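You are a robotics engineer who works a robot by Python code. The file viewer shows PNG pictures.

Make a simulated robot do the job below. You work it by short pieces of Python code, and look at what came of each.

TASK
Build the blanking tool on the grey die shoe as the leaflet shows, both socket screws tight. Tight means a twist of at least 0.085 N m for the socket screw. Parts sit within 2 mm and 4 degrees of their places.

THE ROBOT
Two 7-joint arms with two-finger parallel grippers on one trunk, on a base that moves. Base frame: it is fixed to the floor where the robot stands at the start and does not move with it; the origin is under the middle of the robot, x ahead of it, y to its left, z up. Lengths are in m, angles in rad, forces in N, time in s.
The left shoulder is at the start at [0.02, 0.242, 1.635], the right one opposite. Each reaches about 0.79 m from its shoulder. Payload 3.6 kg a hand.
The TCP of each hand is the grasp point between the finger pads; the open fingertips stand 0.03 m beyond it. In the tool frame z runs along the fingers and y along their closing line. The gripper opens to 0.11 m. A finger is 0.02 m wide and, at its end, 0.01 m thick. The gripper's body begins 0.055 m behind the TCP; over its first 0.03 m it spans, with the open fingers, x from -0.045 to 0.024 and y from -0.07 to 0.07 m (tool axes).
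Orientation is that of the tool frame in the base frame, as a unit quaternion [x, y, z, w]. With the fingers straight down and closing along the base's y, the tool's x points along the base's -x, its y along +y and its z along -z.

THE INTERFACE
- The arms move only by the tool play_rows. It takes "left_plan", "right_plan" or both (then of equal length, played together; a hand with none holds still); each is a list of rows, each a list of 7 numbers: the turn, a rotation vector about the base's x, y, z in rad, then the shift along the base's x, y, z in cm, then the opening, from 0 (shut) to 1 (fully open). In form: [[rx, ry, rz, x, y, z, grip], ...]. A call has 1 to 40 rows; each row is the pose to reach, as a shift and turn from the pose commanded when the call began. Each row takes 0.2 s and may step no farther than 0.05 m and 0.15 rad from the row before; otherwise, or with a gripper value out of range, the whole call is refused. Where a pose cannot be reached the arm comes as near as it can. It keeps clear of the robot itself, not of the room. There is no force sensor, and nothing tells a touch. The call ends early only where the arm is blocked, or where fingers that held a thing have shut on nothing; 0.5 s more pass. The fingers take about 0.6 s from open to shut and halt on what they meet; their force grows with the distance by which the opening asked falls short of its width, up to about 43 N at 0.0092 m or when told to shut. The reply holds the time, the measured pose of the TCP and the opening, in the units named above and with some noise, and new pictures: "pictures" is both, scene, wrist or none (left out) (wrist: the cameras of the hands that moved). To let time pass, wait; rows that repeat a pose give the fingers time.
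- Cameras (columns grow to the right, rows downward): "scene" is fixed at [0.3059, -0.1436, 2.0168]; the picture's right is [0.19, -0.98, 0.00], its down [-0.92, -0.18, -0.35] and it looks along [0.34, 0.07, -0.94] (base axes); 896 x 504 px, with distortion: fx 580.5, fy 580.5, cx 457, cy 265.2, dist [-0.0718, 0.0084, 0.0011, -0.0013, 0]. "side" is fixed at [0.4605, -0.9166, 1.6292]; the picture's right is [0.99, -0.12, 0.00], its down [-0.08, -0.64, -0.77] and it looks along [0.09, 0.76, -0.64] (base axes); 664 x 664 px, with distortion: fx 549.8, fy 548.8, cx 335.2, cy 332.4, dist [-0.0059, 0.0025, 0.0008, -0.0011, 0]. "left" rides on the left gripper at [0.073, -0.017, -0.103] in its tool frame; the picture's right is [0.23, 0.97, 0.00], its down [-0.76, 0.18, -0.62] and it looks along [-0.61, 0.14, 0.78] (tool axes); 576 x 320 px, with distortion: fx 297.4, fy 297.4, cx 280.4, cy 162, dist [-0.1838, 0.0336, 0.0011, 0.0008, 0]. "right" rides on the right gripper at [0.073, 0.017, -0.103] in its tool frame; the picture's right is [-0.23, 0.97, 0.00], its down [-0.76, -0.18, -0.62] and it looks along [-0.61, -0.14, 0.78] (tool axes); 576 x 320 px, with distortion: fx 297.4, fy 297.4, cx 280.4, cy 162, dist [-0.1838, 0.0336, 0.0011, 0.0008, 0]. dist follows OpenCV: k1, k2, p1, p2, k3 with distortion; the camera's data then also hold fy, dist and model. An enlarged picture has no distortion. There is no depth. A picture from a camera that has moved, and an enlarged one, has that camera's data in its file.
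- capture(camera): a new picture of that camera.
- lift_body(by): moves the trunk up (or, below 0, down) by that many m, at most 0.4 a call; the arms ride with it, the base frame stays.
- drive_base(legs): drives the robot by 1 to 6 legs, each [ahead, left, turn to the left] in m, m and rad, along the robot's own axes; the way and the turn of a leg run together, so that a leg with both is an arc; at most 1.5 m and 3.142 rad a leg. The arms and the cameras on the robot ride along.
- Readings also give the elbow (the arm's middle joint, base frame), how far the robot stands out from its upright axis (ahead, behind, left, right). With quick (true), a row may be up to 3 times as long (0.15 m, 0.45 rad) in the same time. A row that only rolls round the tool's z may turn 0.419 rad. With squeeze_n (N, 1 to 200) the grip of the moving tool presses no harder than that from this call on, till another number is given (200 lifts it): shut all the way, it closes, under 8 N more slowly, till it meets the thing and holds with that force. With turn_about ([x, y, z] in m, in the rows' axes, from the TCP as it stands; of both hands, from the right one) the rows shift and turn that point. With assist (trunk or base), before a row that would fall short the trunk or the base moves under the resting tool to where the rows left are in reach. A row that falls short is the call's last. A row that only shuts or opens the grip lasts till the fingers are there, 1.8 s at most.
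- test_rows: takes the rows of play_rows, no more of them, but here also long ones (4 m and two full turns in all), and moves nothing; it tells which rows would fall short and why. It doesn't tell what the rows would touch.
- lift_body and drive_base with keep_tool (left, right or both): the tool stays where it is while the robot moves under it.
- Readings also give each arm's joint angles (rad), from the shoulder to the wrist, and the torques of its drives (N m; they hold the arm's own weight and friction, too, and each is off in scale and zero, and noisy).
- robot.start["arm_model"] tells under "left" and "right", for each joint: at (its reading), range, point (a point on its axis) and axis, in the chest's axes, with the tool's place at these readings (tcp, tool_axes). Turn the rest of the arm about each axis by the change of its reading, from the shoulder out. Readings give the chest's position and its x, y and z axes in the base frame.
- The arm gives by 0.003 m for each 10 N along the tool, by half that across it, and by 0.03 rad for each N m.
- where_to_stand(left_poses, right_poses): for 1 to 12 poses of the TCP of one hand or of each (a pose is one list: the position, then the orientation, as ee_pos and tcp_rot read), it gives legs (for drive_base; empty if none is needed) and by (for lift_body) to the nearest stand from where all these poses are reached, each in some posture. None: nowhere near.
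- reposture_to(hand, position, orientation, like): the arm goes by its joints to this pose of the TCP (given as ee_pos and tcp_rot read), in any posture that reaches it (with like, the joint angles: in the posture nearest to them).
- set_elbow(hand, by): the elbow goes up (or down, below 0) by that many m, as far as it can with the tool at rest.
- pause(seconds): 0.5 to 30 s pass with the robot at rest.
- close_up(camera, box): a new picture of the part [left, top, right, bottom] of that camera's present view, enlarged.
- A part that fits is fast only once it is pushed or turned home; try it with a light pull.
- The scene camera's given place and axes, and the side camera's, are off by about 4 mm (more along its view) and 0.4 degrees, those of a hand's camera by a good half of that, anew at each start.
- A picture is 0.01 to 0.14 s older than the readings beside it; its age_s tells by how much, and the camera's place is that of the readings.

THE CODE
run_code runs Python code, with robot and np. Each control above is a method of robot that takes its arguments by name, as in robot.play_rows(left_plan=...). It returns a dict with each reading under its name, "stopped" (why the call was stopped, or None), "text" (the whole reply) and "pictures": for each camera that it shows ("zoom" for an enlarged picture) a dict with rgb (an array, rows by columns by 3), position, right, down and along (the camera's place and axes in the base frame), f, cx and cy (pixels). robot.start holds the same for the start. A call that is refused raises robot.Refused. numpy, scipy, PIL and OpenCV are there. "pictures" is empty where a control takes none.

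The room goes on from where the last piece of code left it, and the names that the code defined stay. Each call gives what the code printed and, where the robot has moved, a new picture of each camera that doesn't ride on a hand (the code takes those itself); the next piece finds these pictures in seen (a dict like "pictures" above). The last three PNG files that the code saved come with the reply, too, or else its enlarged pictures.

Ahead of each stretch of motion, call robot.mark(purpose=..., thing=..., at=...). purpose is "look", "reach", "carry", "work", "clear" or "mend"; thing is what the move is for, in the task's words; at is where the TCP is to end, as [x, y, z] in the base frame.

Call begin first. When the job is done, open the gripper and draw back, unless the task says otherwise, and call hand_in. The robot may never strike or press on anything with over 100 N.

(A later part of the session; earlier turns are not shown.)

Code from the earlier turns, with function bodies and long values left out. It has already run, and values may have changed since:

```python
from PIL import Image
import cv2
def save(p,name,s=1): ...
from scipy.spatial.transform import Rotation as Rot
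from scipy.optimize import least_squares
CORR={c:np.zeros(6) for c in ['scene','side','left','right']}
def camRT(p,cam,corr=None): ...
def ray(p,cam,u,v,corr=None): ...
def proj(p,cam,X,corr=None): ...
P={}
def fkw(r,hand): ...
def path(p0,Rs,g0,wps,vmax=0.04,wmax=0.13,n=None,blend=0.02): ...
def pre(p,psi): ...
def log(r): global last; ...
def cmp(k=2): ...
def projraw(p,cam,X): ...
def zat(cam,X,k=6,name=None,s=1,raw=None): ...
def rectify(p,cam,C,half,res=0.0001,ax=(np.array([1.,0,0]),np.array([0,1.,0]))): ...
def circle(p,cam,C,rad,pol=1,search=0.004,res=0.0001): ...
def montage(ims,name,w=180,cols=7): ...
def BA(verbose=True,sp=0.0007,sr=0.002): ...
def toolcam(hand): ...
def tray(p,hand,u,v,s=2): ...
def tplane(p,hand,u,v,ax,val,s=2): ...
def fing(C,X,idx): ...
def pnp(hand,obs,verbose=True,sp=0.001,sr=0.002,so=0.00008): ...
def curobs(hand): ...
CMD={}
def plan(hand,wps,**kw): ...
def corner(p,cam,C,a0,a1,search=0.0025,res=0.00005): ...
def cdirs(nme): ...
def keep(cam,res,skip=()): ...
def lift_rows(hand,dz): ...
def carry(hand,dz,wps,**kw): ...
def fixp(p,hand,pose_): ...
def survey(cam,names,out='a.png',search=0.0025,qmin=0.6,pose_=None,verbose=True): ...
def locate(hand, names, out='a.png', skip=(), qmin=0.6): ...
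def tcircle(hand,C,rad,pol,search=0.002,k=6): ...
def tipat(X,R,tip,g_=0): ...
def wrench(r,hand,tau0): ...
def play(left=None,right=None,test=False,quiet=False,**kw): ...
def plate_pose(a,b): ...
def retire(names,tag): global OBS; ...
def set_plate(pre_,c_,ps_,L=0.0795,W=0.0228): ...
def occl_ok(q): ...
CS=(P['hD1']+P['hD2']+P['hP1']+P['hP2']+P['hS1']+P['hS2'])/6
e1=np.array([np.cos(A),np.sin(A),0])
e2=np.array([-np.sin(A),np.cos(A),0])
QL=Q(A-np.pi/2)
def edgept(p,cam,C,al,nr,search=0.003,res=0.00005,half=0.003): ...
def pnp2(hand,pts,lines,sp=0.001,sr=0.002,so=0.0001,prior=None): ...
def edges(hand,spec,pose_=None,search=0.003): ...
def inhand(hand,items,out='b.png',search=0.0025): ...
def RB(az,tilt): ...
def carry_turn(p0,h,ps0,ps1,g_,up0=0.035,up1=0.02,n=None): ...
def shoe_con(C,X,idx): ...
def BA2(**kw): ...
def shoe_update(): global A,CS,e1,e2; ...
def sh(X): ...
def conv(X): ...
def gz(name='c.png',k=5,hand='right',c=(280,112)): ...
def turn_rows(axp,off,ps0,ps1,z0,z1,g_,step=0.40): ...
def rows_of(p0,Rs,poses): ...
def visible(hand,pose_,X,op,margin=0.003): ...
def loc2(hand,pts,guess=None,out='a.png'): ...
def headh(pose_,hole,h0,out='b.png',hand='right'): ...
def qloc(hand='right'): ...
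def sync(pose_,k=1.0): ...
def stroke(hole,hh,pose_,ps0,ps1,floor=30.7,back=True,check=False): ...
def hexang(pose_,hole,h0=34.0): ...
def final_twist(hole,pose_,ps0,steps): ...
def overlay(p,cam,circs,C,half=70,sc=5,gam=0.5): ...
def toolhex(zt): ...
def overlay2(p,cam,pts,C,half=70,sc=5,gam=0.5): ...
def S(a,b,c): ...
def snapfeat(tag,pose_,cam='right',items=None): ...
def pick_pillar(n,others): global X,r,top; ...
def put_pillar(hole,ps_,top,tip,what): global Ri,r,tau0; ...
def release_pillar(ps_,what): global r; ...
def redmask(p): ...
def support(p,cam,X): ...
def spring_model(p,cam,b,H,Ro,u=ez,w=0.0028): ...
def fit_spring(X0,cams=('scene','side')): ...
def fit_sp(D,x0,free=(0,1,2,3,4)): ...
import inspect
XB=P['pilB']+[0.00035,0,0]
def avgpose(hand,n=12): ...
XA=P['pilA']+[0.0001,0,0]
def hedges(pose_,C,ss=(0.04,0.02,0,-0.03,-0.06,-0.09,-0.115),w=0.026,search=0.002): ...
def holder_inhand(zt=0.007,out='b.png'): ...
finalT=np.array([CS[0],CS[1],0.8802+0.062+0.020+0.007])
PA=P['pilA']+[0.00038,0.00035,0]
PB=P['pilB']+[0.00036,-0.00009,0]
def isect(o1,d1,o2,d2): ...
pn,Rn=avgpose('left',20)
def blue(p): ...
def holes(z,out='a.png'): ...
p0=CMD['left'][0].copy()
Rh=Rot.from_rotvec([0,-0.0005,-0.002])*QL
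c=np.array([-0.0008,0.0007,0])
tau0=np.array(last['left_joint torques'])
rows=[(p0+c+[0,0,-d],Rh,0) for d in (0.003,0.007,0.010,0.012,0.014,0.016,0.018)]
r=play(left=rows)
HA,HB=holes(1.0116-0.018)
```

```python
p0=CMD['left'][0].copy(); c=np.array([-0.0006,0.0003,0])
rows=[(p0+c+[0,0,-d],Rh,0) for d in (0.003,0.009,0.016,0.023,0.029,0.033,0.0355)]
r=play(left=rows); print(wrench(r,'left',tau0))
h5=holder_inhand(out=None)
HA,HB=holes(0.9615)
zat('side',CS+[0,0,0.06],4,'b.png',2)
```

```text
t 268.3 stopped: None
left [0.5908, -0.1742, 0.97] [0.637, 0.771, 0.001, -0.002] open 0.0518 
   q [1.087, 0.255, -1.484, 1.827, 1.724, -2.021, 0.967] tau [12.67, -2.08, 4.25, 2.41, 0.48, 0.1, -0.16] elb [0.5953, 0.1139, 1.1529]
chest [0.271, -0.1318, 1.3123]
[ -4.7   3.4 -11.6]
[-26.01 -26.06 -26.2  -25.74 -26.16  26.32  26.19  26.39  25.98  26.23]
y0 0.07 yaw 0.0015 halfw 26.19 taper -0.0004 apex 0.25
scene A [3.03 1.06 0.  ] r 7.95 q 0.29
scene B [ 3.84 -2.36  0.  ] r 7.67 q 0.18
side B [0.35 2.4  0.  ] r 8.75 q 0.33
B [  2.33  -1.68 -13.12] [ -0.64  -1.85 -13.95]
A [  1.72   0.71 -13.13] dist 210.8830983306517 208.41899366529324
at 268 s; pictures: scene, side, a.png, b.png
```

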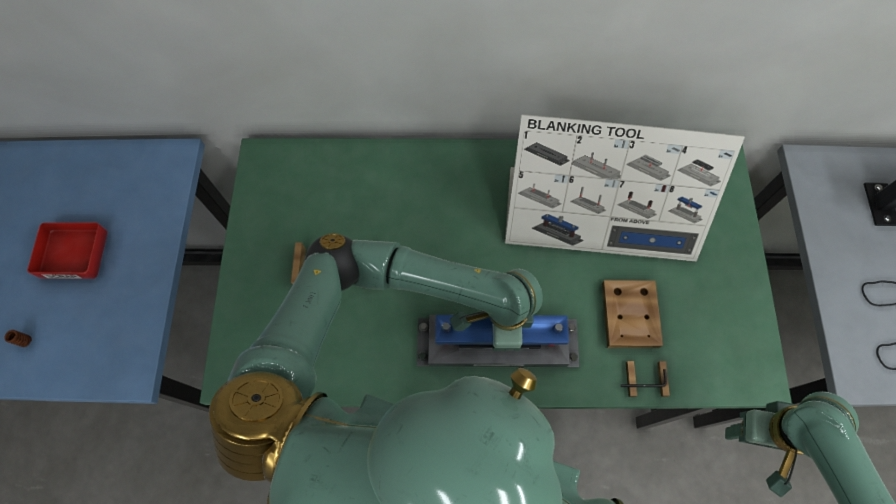

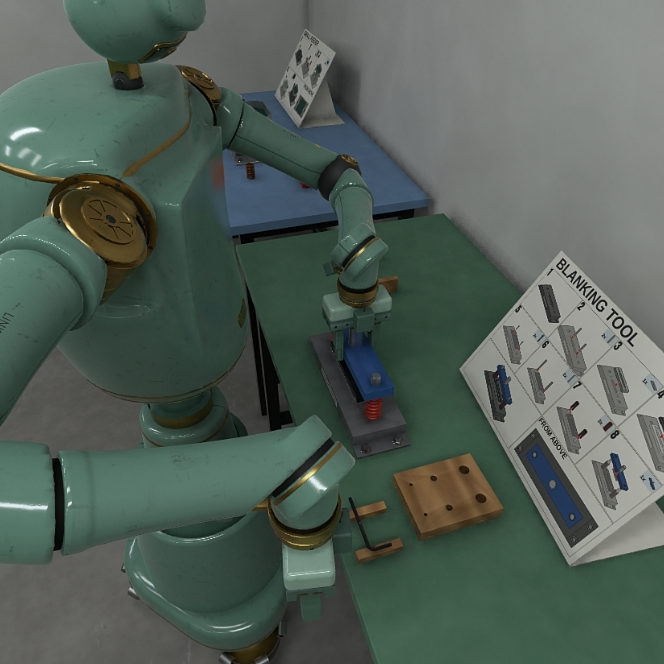

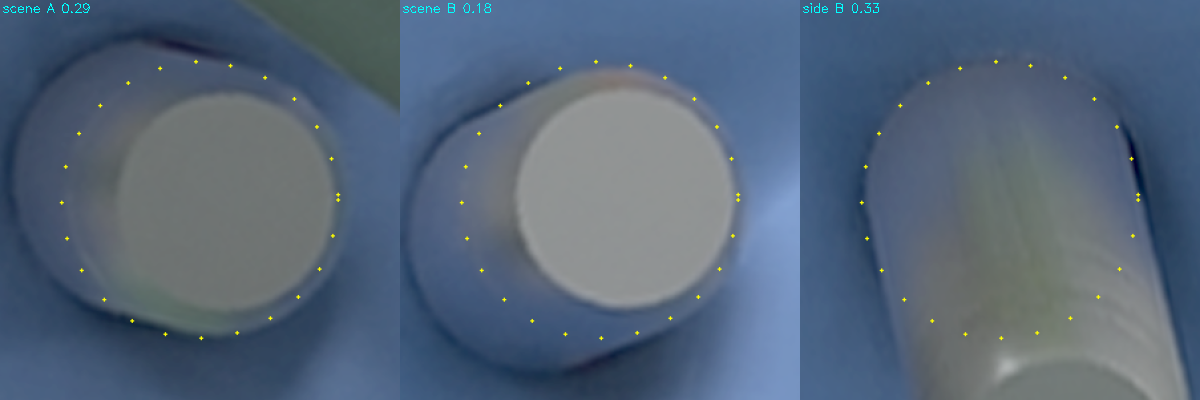

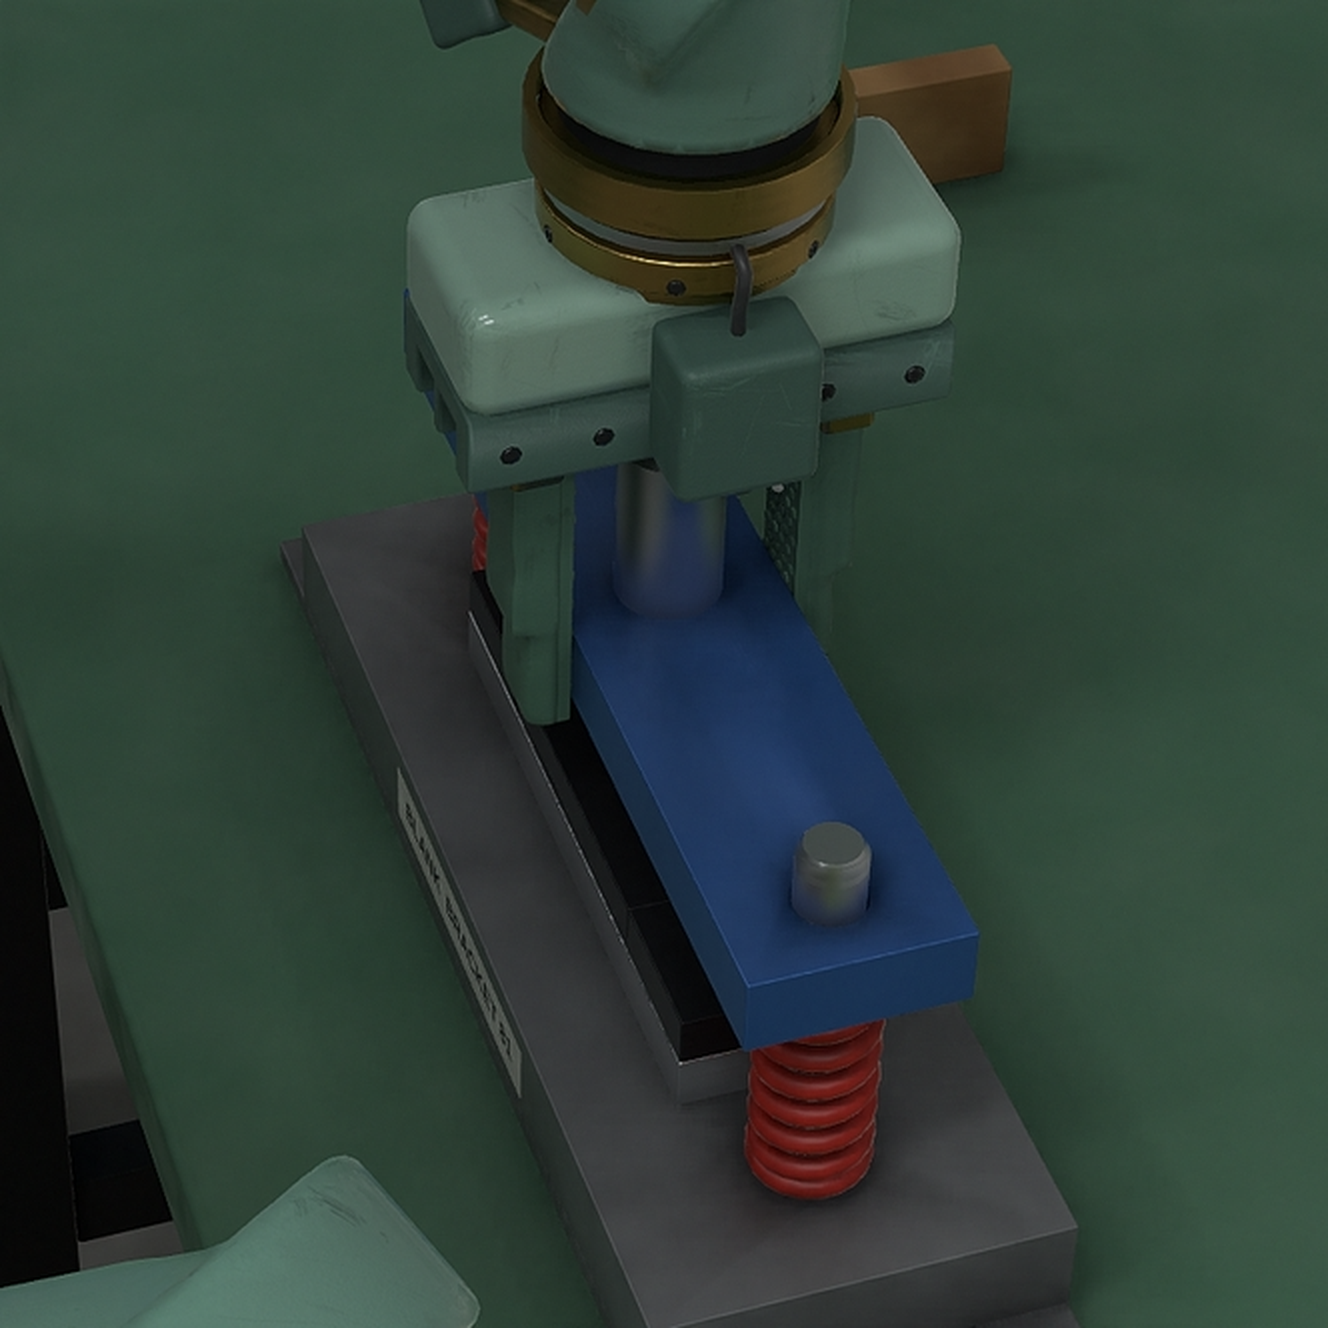

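```python
def holder_fit(z0=0.963,out='a.png',ss_side=(-0.115,-0.09,-0.06,-0.03)):
    C0=np.array([CS[0]+0.0003,CS[1],z0]); L=[]; ims=[]
    spec=[('scene',np.array([0.026,s,0]),1) for s in (-0.115,-0.09,0.1,0.118)]+[('scene',np.array([-0.026,s,-0.02]),1) for s in (-0.118,-0.07,-0.04,0.04,0.07,0.118)]
    spec+=[('scene',np.array([a,sg*0.124,0]),0) for sg in(-1,1) for a in(-0.015,0.015)]
    spec+=[('side',np.array([0.026,s,0]),1) for s in ss_side]+[('side',np.array([-0.026,s,-0.02]),1) for s in ss_side]
    spec+=[('side',np.array([a,-0.124,z]),0) for z in (0,-0.02) for a in(-0.015,0.015)]
    if max(ss_side)>0: spec+=[('side',np.array([a,0.124,0]),0) for a in(-0.02,0.022)]
    M=np.c_[e1,e2,[0,0,1]]
    for cam,l,ax in spec:
        C=C0+M@l; p=zat(cam,C,6); X,q,v=edgept(p,cam,C,M[:,ax],M[:,1-ax],0.002); ims.append(('%s %.2f %.2f'%(cam[:2],q,(X-C)@M[:,1-ax]*1000),v))
        o=camRT(p,cam,CORR)[1]
        if q>0.3: L.append((o,X-o,l,ax))
    def f(d):
        R=M@Rot.from_rotvec(d[:3]).as_matrix(); t=C0+M@d[3:]; out_=[]
        for o,dd,l,ax in L:
            n_=np.cross(dd,R[:,ax]); out_.append((t+R@l-o)@n_/np.linalg.norm(n_)/0.00015)
        return np.r_[out_,d[1]/0.01]
    s=least_squares(f,np.zeros(6),x_scale=0.001,loss='soft_l1')
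    print('n',len(L),'top centre (shoe mm)',sh(C0+M@s.x[3:]),'rot deg',np.degrees(s.x[:3]).round(2),'res',(s.fun[:-1]*0.15).round(2))
    if out: montage(ims,out)
holder_fit()
```

```text
n 26 top centre (shoe mm) [ 0.04 -0.12 85.83] rot deg [0.52 0.09 0.2 ] res [ 0.04 -0.02 -0.04 -0.16 -0.16  0.01  0.01  0.01  0.07  0.02  0.02 -0.03  0.01 -0.04  0.03  0.08  0.15  0.38 -0.13 -0.1  -0.06  0.04 -0.05 -0.05  0.08  0.1 ]
at 268 s; pictures: a.png
```

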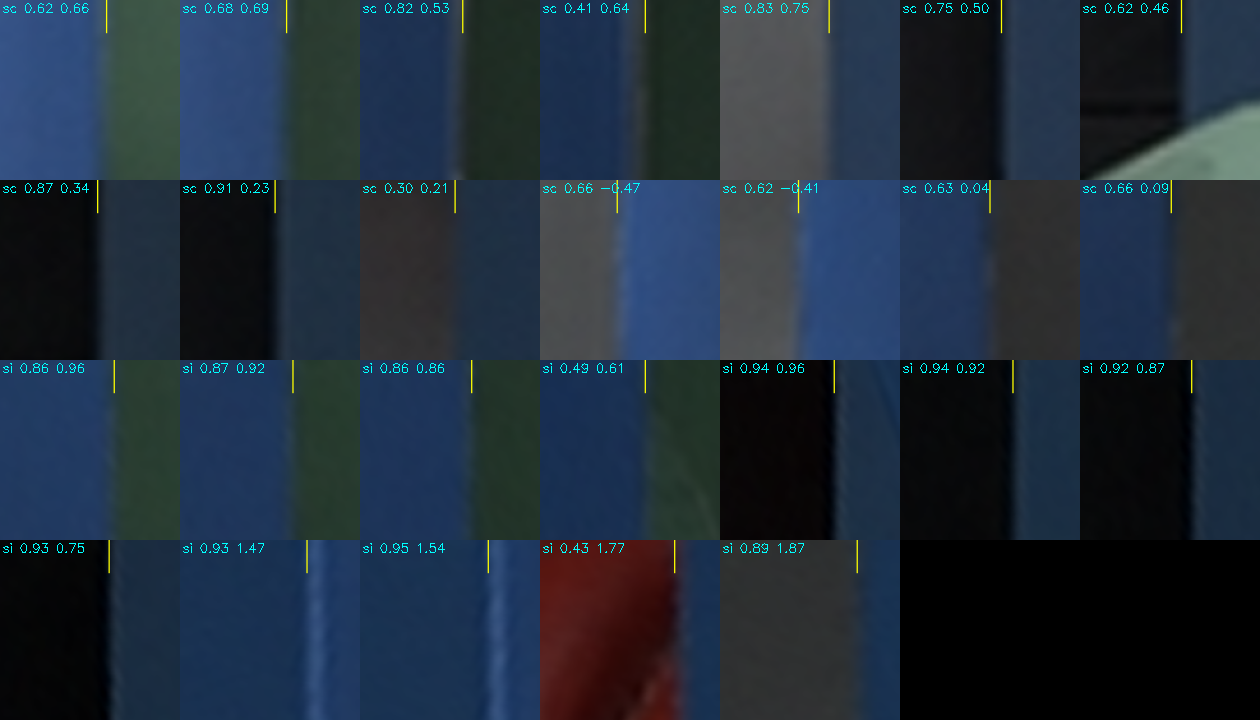

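```python
def rend():
    o=[]
    for z in (0,-0.02):
        C=np.array([CS[0]+0.0003,CS[1],0.964+z])-0.124*e2+0.02*e1; p=zat('side',C,6); X,q,v=edgept(p,'side',C,e1,np.array([0,0,1.]),0.003); o.append(round((X[2]-0.8802)*1000,2))
    print('right end top, underside',o)
rend()
robot.mark(purpose='work',thing='punch holder',at=finalT.tolist())
r=play(left=lift_rows('left',[-0.0015,-0.003,-0.0035])); print(wrench(r,'left',tau0))
rend(); holder_fit(0.9645,None); h6=holder_inhand(out=None)
save(robot.capture(camera='right')['pictures']['right'],'a.png',2)
```

```text
right end top, underside [np.float64(84.45), np.float64(65.15)]
t 269.0 stopped: None
left [0.5908, -0.1742, 0.97] [0.637, 0.771, 0.001, -0.001] open 0.0518 
   q [1.087, 0.255, -1.482, 1.826, 1.724, -2.019, 0.965] tau [8.74, -1.95, 2.14, 0.49, 0.24, 0.3, -0.23] elb [0.5959, 0.1137, 1.156]
chest [0.2705, -0.1317, 1.3123]
[ -3.5  -1.5 -25.2]
right end top, underside [np.float64(84.45), np.float64(65.15)]
n 26 top centre (shoe mm) [ 0.08 -0.09 85.69] rot deg [ 0.44 -0.09  0.17] res [ 0.06  0.07 -0.04 -0.07 -0.17  0.02 -0.05 -0.02  0.1  -0.    0.01 -0.07  0.07 -0.04  0.02  0.03  0.11  0.36 -0.15 -0.08 -0.07  0.02 -0.03 -0.14  0.05  0.19]
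[-26.03 -26.06 -26.2  -25.71 -26.16  26.34  26.18  26.39  25.99  26.24]
y0 0.08 yaw 0.0016 halfw 26.19 taper -0.0002 apex 0.24
at 269 s; pictures: scene, side, a.png
```

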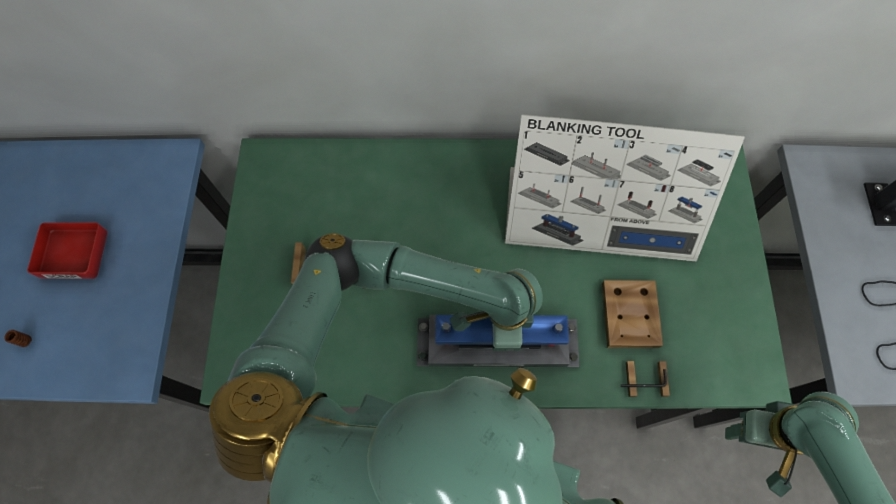

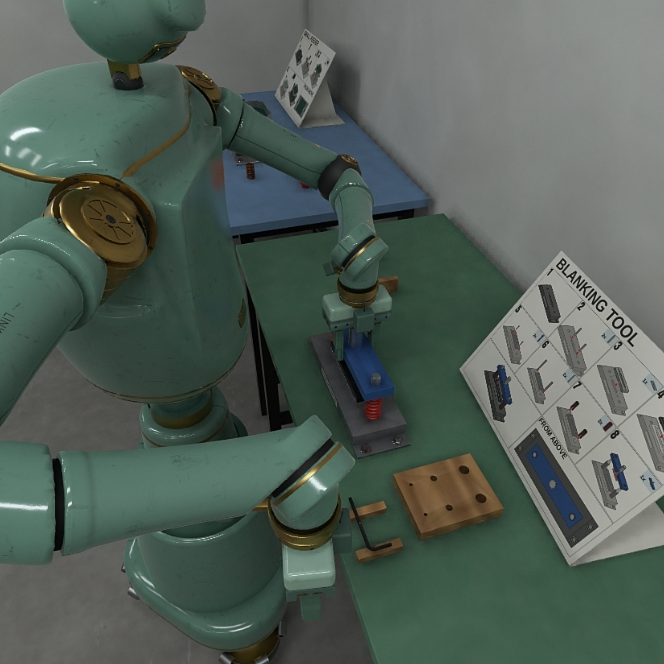

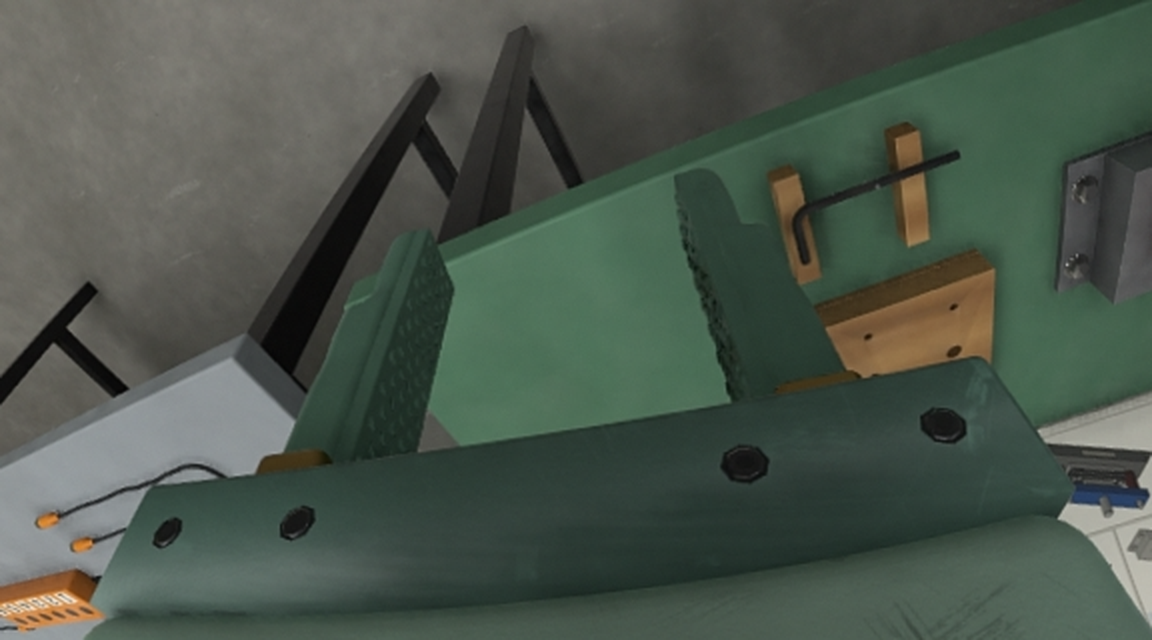

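```python
import glob,os
fs=sorted(glob.glob('*_zoom.png'),key=os.path.getmtime); print(len(fs),fs[-3:],os.getcwd())
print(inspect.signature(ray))
p=zat('side',CS+[0,0,0.04],4)
# wire end of the left spring in the picture taken at 257 s (same camera and box): top of its outline at (570,294)/2
for az in (0.4,0.6,0.8):
    for H in (0.060,0.0625,0.065):
        C=np.array([XA[0]+0.0115*np.cos(az),XA[1]+0.0115*np.sin(az),0.8802+H-0.0028]); d=np.linalg.norm(C-p['position'])
        uv=proj(p,'side',C); print(az,H,((uv+0.5-[0,0.0028/d*p['f']])*2).round(1))
p=zat('side',XB+[0,0,0.015],6)
print('held spring, wire end top seen at (356,143), spring bottom at z 0.9912')
for az in (0.8,1.0,1.2):
    for H in (0.060,0.0625,0.065):
        C=np.array([0.6111+0.0115*np.cos(az),-0.2753+0.0115*np.sin(az),0.9915+H-0.0028]); d=np.linalg.norm(C-p['position'])
        uv=proj(p,'side',C); print(az,H,((uv-[0,0.0028/d*p['f']])).round(1))
```

```text
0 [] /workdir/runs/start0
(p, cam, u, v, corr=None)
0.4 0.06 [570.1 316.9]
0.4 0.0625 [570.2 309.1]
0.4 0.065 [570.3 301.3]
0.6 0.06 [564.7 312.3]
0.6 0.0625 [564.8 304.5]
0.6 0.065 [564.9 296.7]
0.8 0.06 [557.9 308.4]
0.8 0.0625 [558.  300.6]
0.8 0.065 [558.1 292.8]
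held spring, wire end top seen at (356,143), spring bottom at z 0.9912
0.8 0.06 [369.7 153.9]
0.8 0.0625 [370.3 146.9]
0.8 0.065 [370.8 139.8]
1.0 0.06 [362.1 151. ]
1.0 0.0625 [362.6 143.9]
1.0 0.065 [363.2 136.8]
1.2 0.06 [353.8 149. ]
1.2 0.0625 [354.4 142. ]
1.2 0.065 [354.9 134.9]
at 269 s; pictures: 2829_zoom.png, 2831_zoom.png
```

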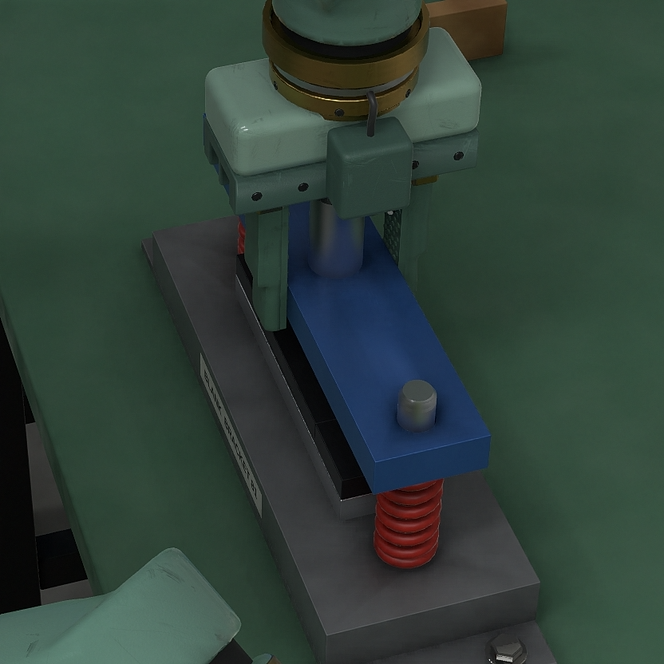

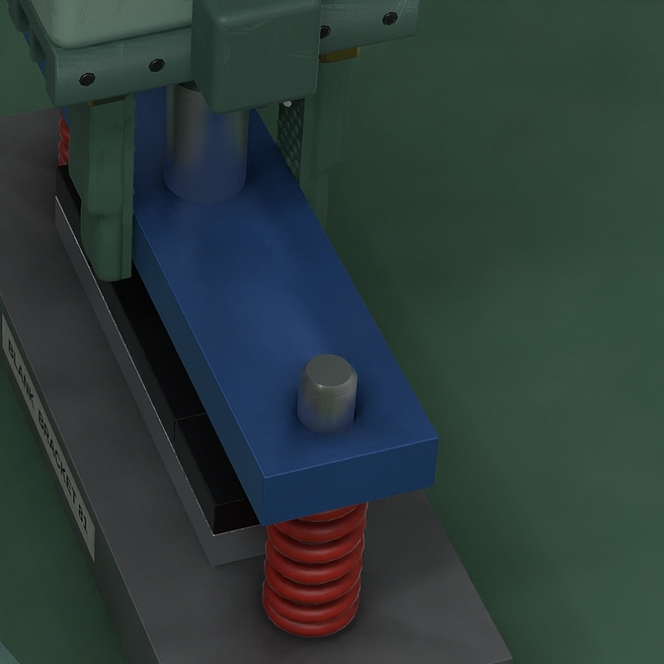

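```python
p0=CMD['left'][0]+[0,0,0.004]
r1=[(p0,Rh,0),(p0,Rh,0.075)]
endp=CS+0.19*e1+0.25*e2; endp[2]=1.01; Re=RB(1.35,-0.5)
r2=path(p0,Rh,0.075,[(p0+[0,0,0.10],Rh,0.08),(p0+0.03*e1+0.06*e2+[0,0,0.11],RB(1.68,-0.1),0.08),(endp,Re,0.08)],vmax=0.04,blend=0.018)
for q in r2: print(sh(q[0]+q[1].apply([0,0,0.03])))
if play(left=r1+r2,test=True):
    robot.mark(purpose='clear',thing='punch holder',at=endp.tolist())
    r=play(left=r1+r2,pictures='wrist'); save(r['pictures']['left'],'a.png',2)
    p=zat('left',CS+[0,0,0.05],2.5)
    if p is not None: Image.fromarray((255*(p['rgb'][::-1,::-1]/255.)**0.6).astype(np.uint8)).resize((1440,800),Image.LANCZOS).save('b.png')
    rend(); holder_fit(0.965,None,(-0.115,-0.09,-0.06,-0.03,0.0,0.06,0.09,0.115))
    zat('side',CS+[0,0,0.05],4,'c.png',2)
```

```text
[-0.39  1.09 70.72]
[ -0.39   1.09 100.5 ]
[ -0.39   1.09 137.72]
[  8.01  17.14 158.66]
[ 24.51  48.28 163.84]
[ 45.04  75.89 159.51]
[ 67.67 101.68 150.23]
[ 90.23 127.52 141.05]
[112.73 153.41 131.96]
[135.16 179.38 122.97]
[157.53 205.42 114.07]
[175.39 226.32 107.02]
[184.31 236.79 103.51]
every row is in reach
t 272.8 stopped: None
left [0.7298, 0.1068, 1.0094] [0.757, 0.605, -0.191, 0.153] open 0.0788 
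   q [0.747, 0.99, -0.757, 1.623, 2.129, -1.728, -0.705] tau [13.18, 5.57, 6.3, 1.63, 0.55, 0.13, -0.15] elb [0.4955, 0.3326, 1.1794]
chest [0.2697, -0.1323, 1.3113]
right end top, underside [np.float64(84.44), np.float64(65.15)]
n 32 top centre (shoe mm) [ 0.54 -0.08 84.18] rot deg [-0.29  0.2  -0.01] res [ 0.11  0.1  -0.06 -0.28 -0.1  -0.1   0.05  0.06  0.1   0.06 -0.09  0.05  0.09 -0.1   0.06  0.07  0.03  0.02  0.18  0.13  0.15 -0.1  -0.09 -0.09 -0.07 -0.05
 -0.14 -0.1  -0.13 -0.14  0.14  0.46]
at 273 s; pictures: scene, side, a.png, b.png, c.png
```

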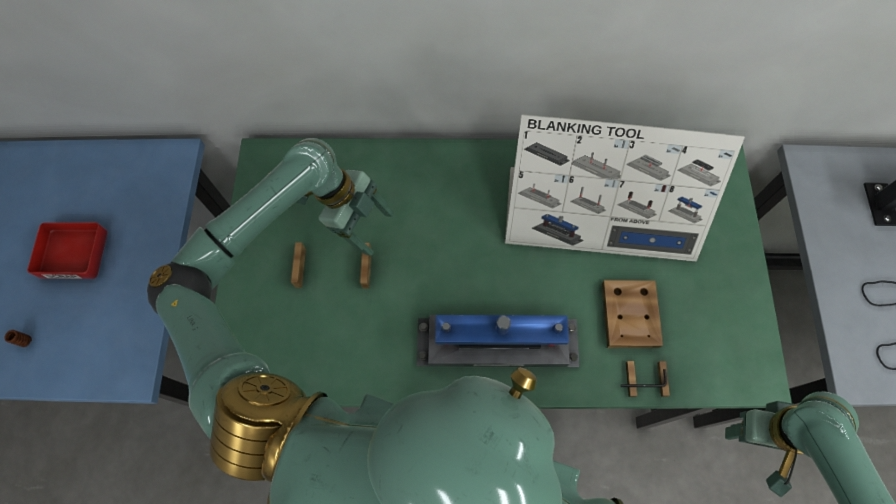

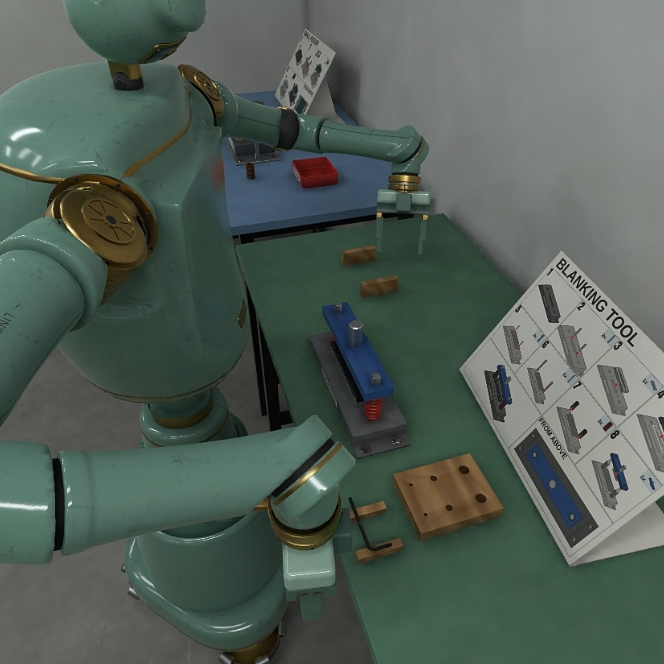

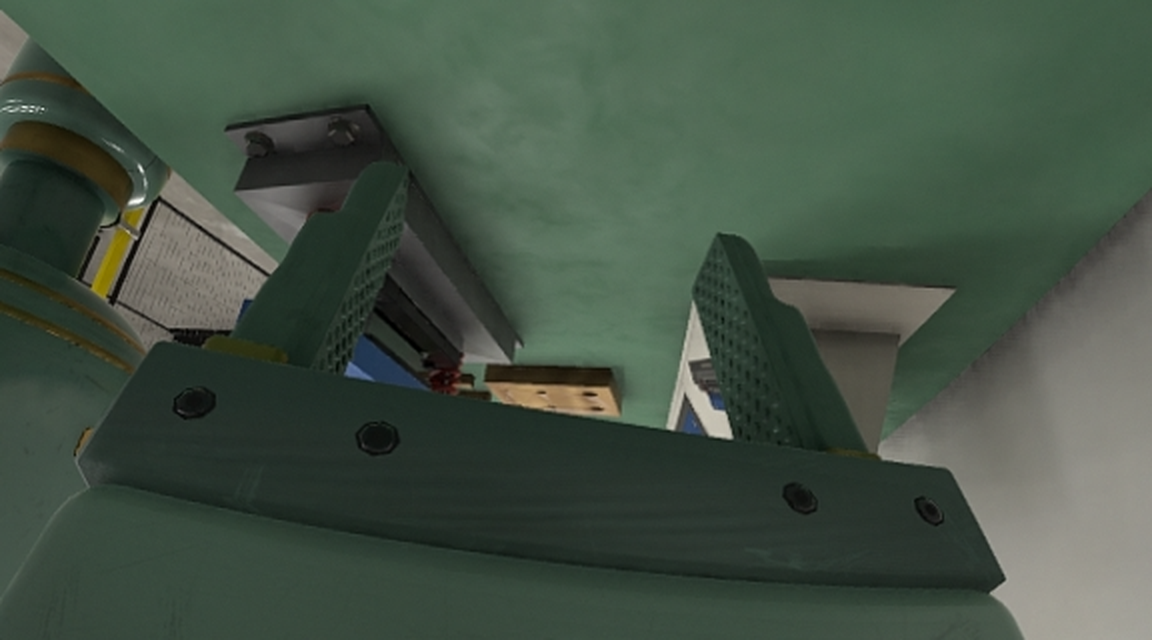

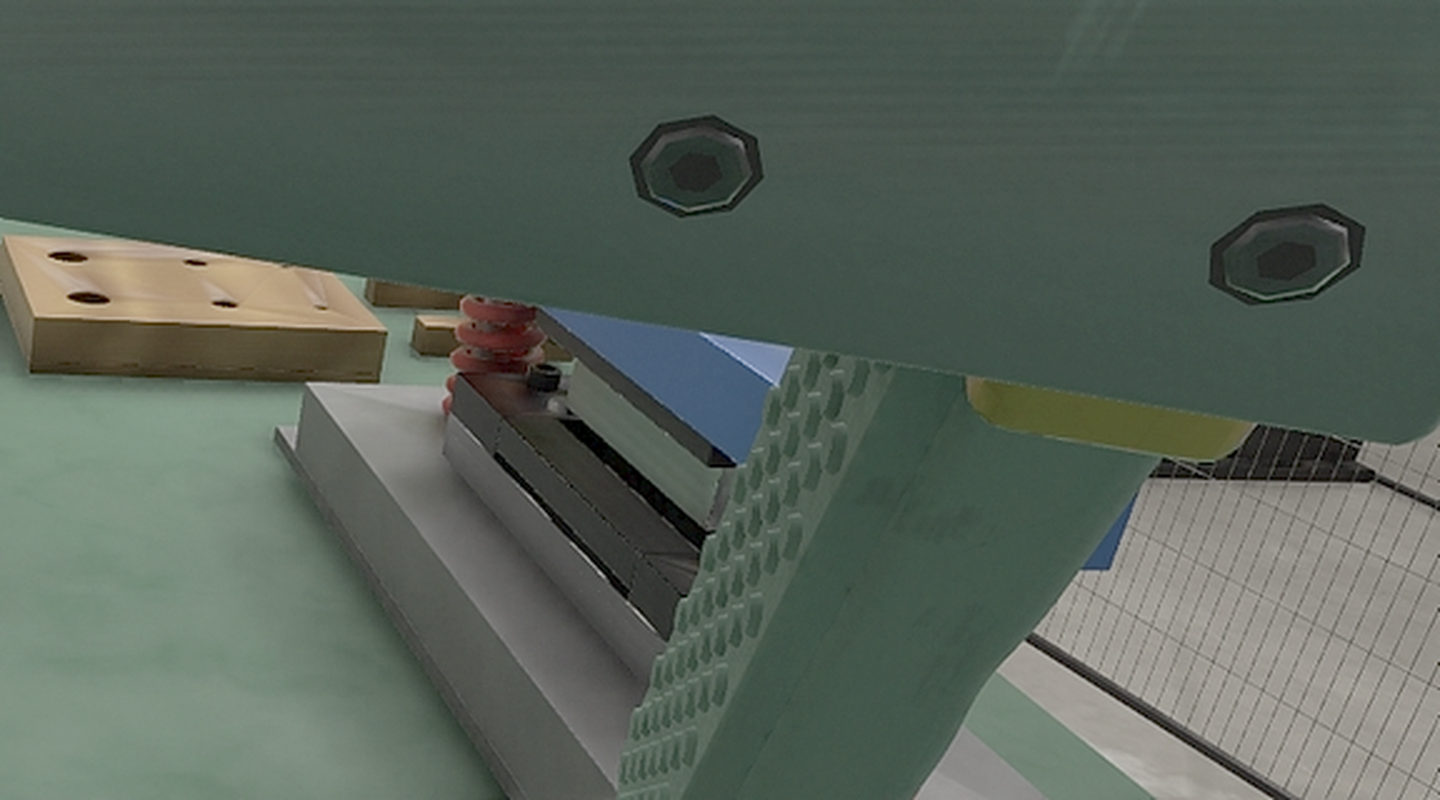

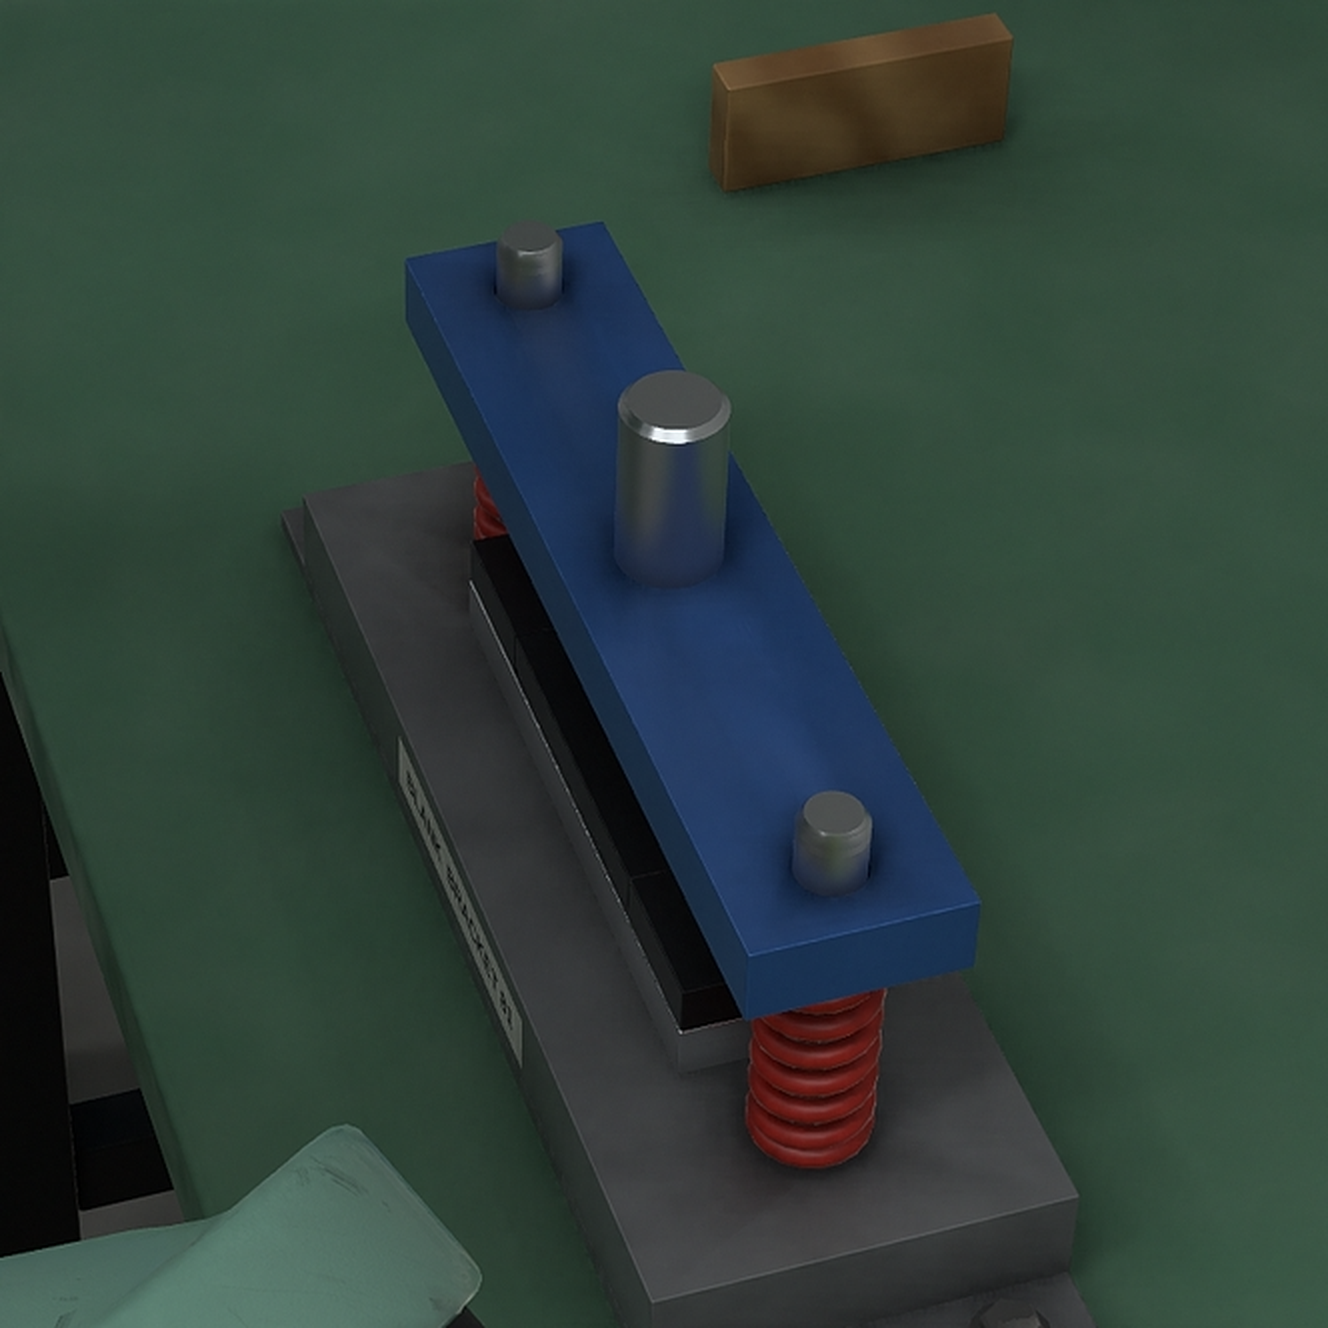

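```python
p=zat('left',CS+[0,0,0.032]-0.02*e2,6)
Image.fromarray((255*(p['rgb'][::-1,::-1]/255.)**0.55).astype(np.uint8)).resize((1440,800),Image.LANCZOS).save('a.png')
for n,C,rad in(('pilA',PA,0.0064),('pilB',PB,0.0064),('shank',CS+[0,0,0.0845+0.0462],0.0105)):
    O=[]
    for cam in('scene','side'):
        q_=zat(cam,C,6); best=max((circle(q_,cam,C,rad,pol,0.0012)[:3] for pol in(1,-1)),key=lambda t:t[2]); print(n,cam,((best[0]-C)*1000).round(2),round(best[1]*1000,2),round(best[2],2))
zat('scene',CS+[0,0,0.06],4.5,'b.png',1)
print(last['left_opening'],last['right_opening'])
```

```text
pilA scene [-0.03 -0.07  0.  ] 6.43 1.0
pilA side [-0.06  0.55  0.  ] 6.42 0.33
pilB scene [-0.07  0.03  0.  ] 6.43 1.0
pilB side [0.02 0.05 0.  ] 6.03 0.62
shank scene [0.1 0.  0. ] 10.48 0.64
shank side [ 0.43 -0.3   0.  ] 10.13 0.47
0.0788 0.0598
at 273 s; pictures: a.png, b.png
```

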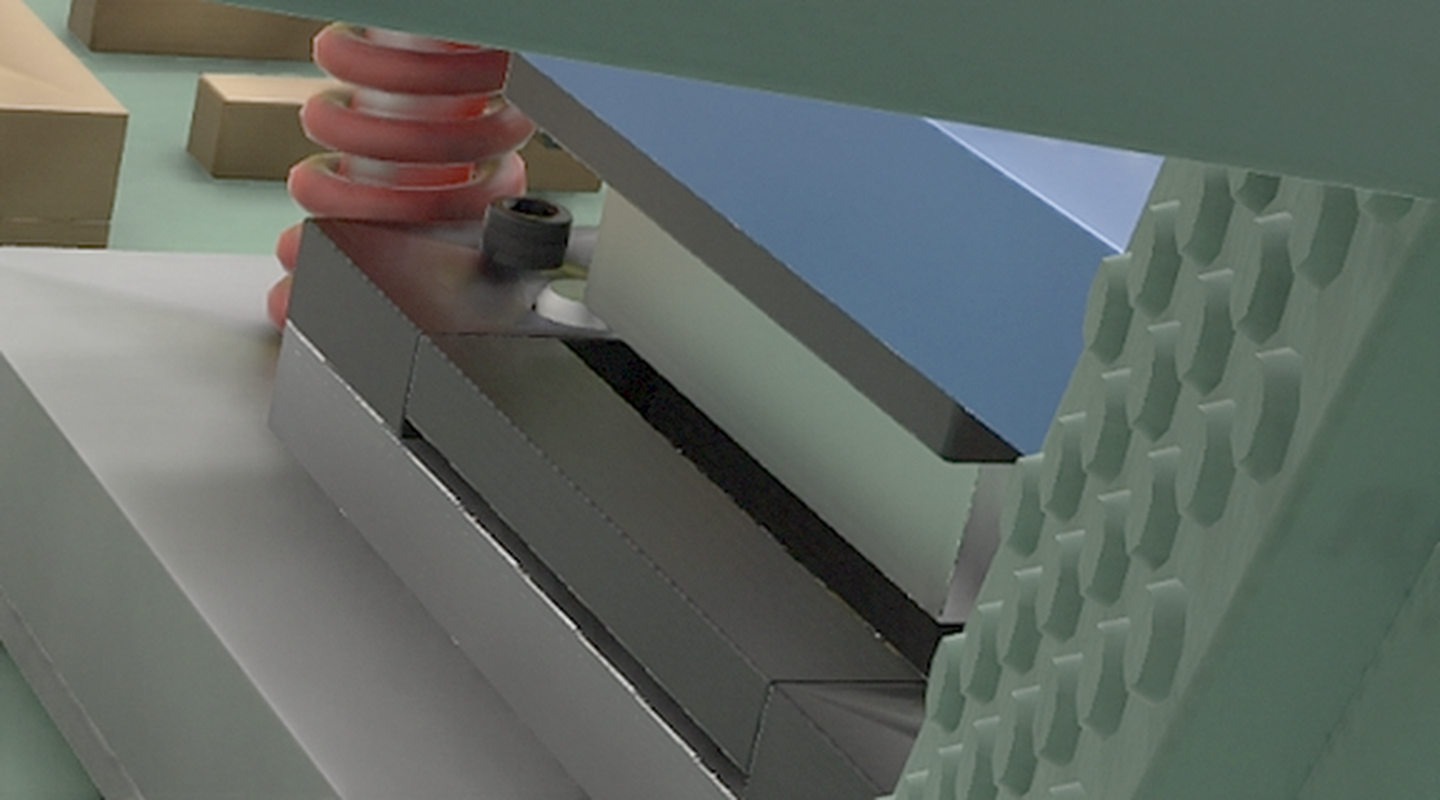

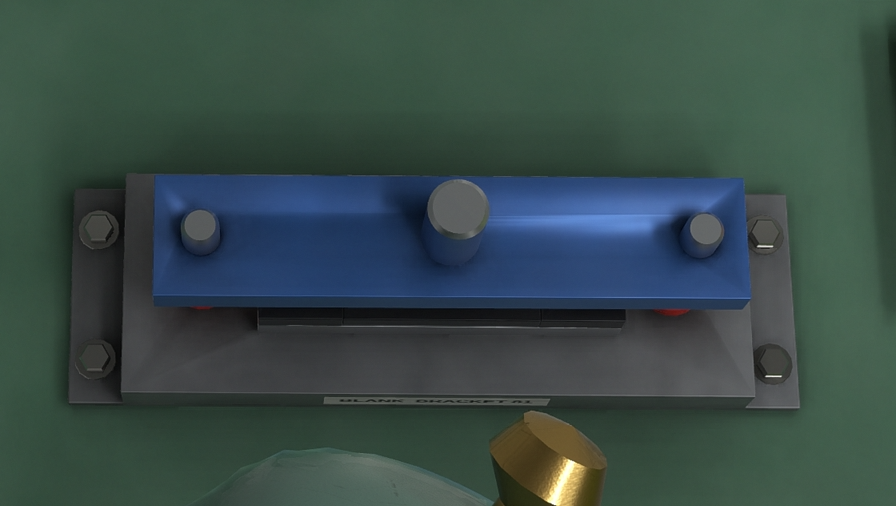

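Request:
hand_in()

```text
Handed in.
```

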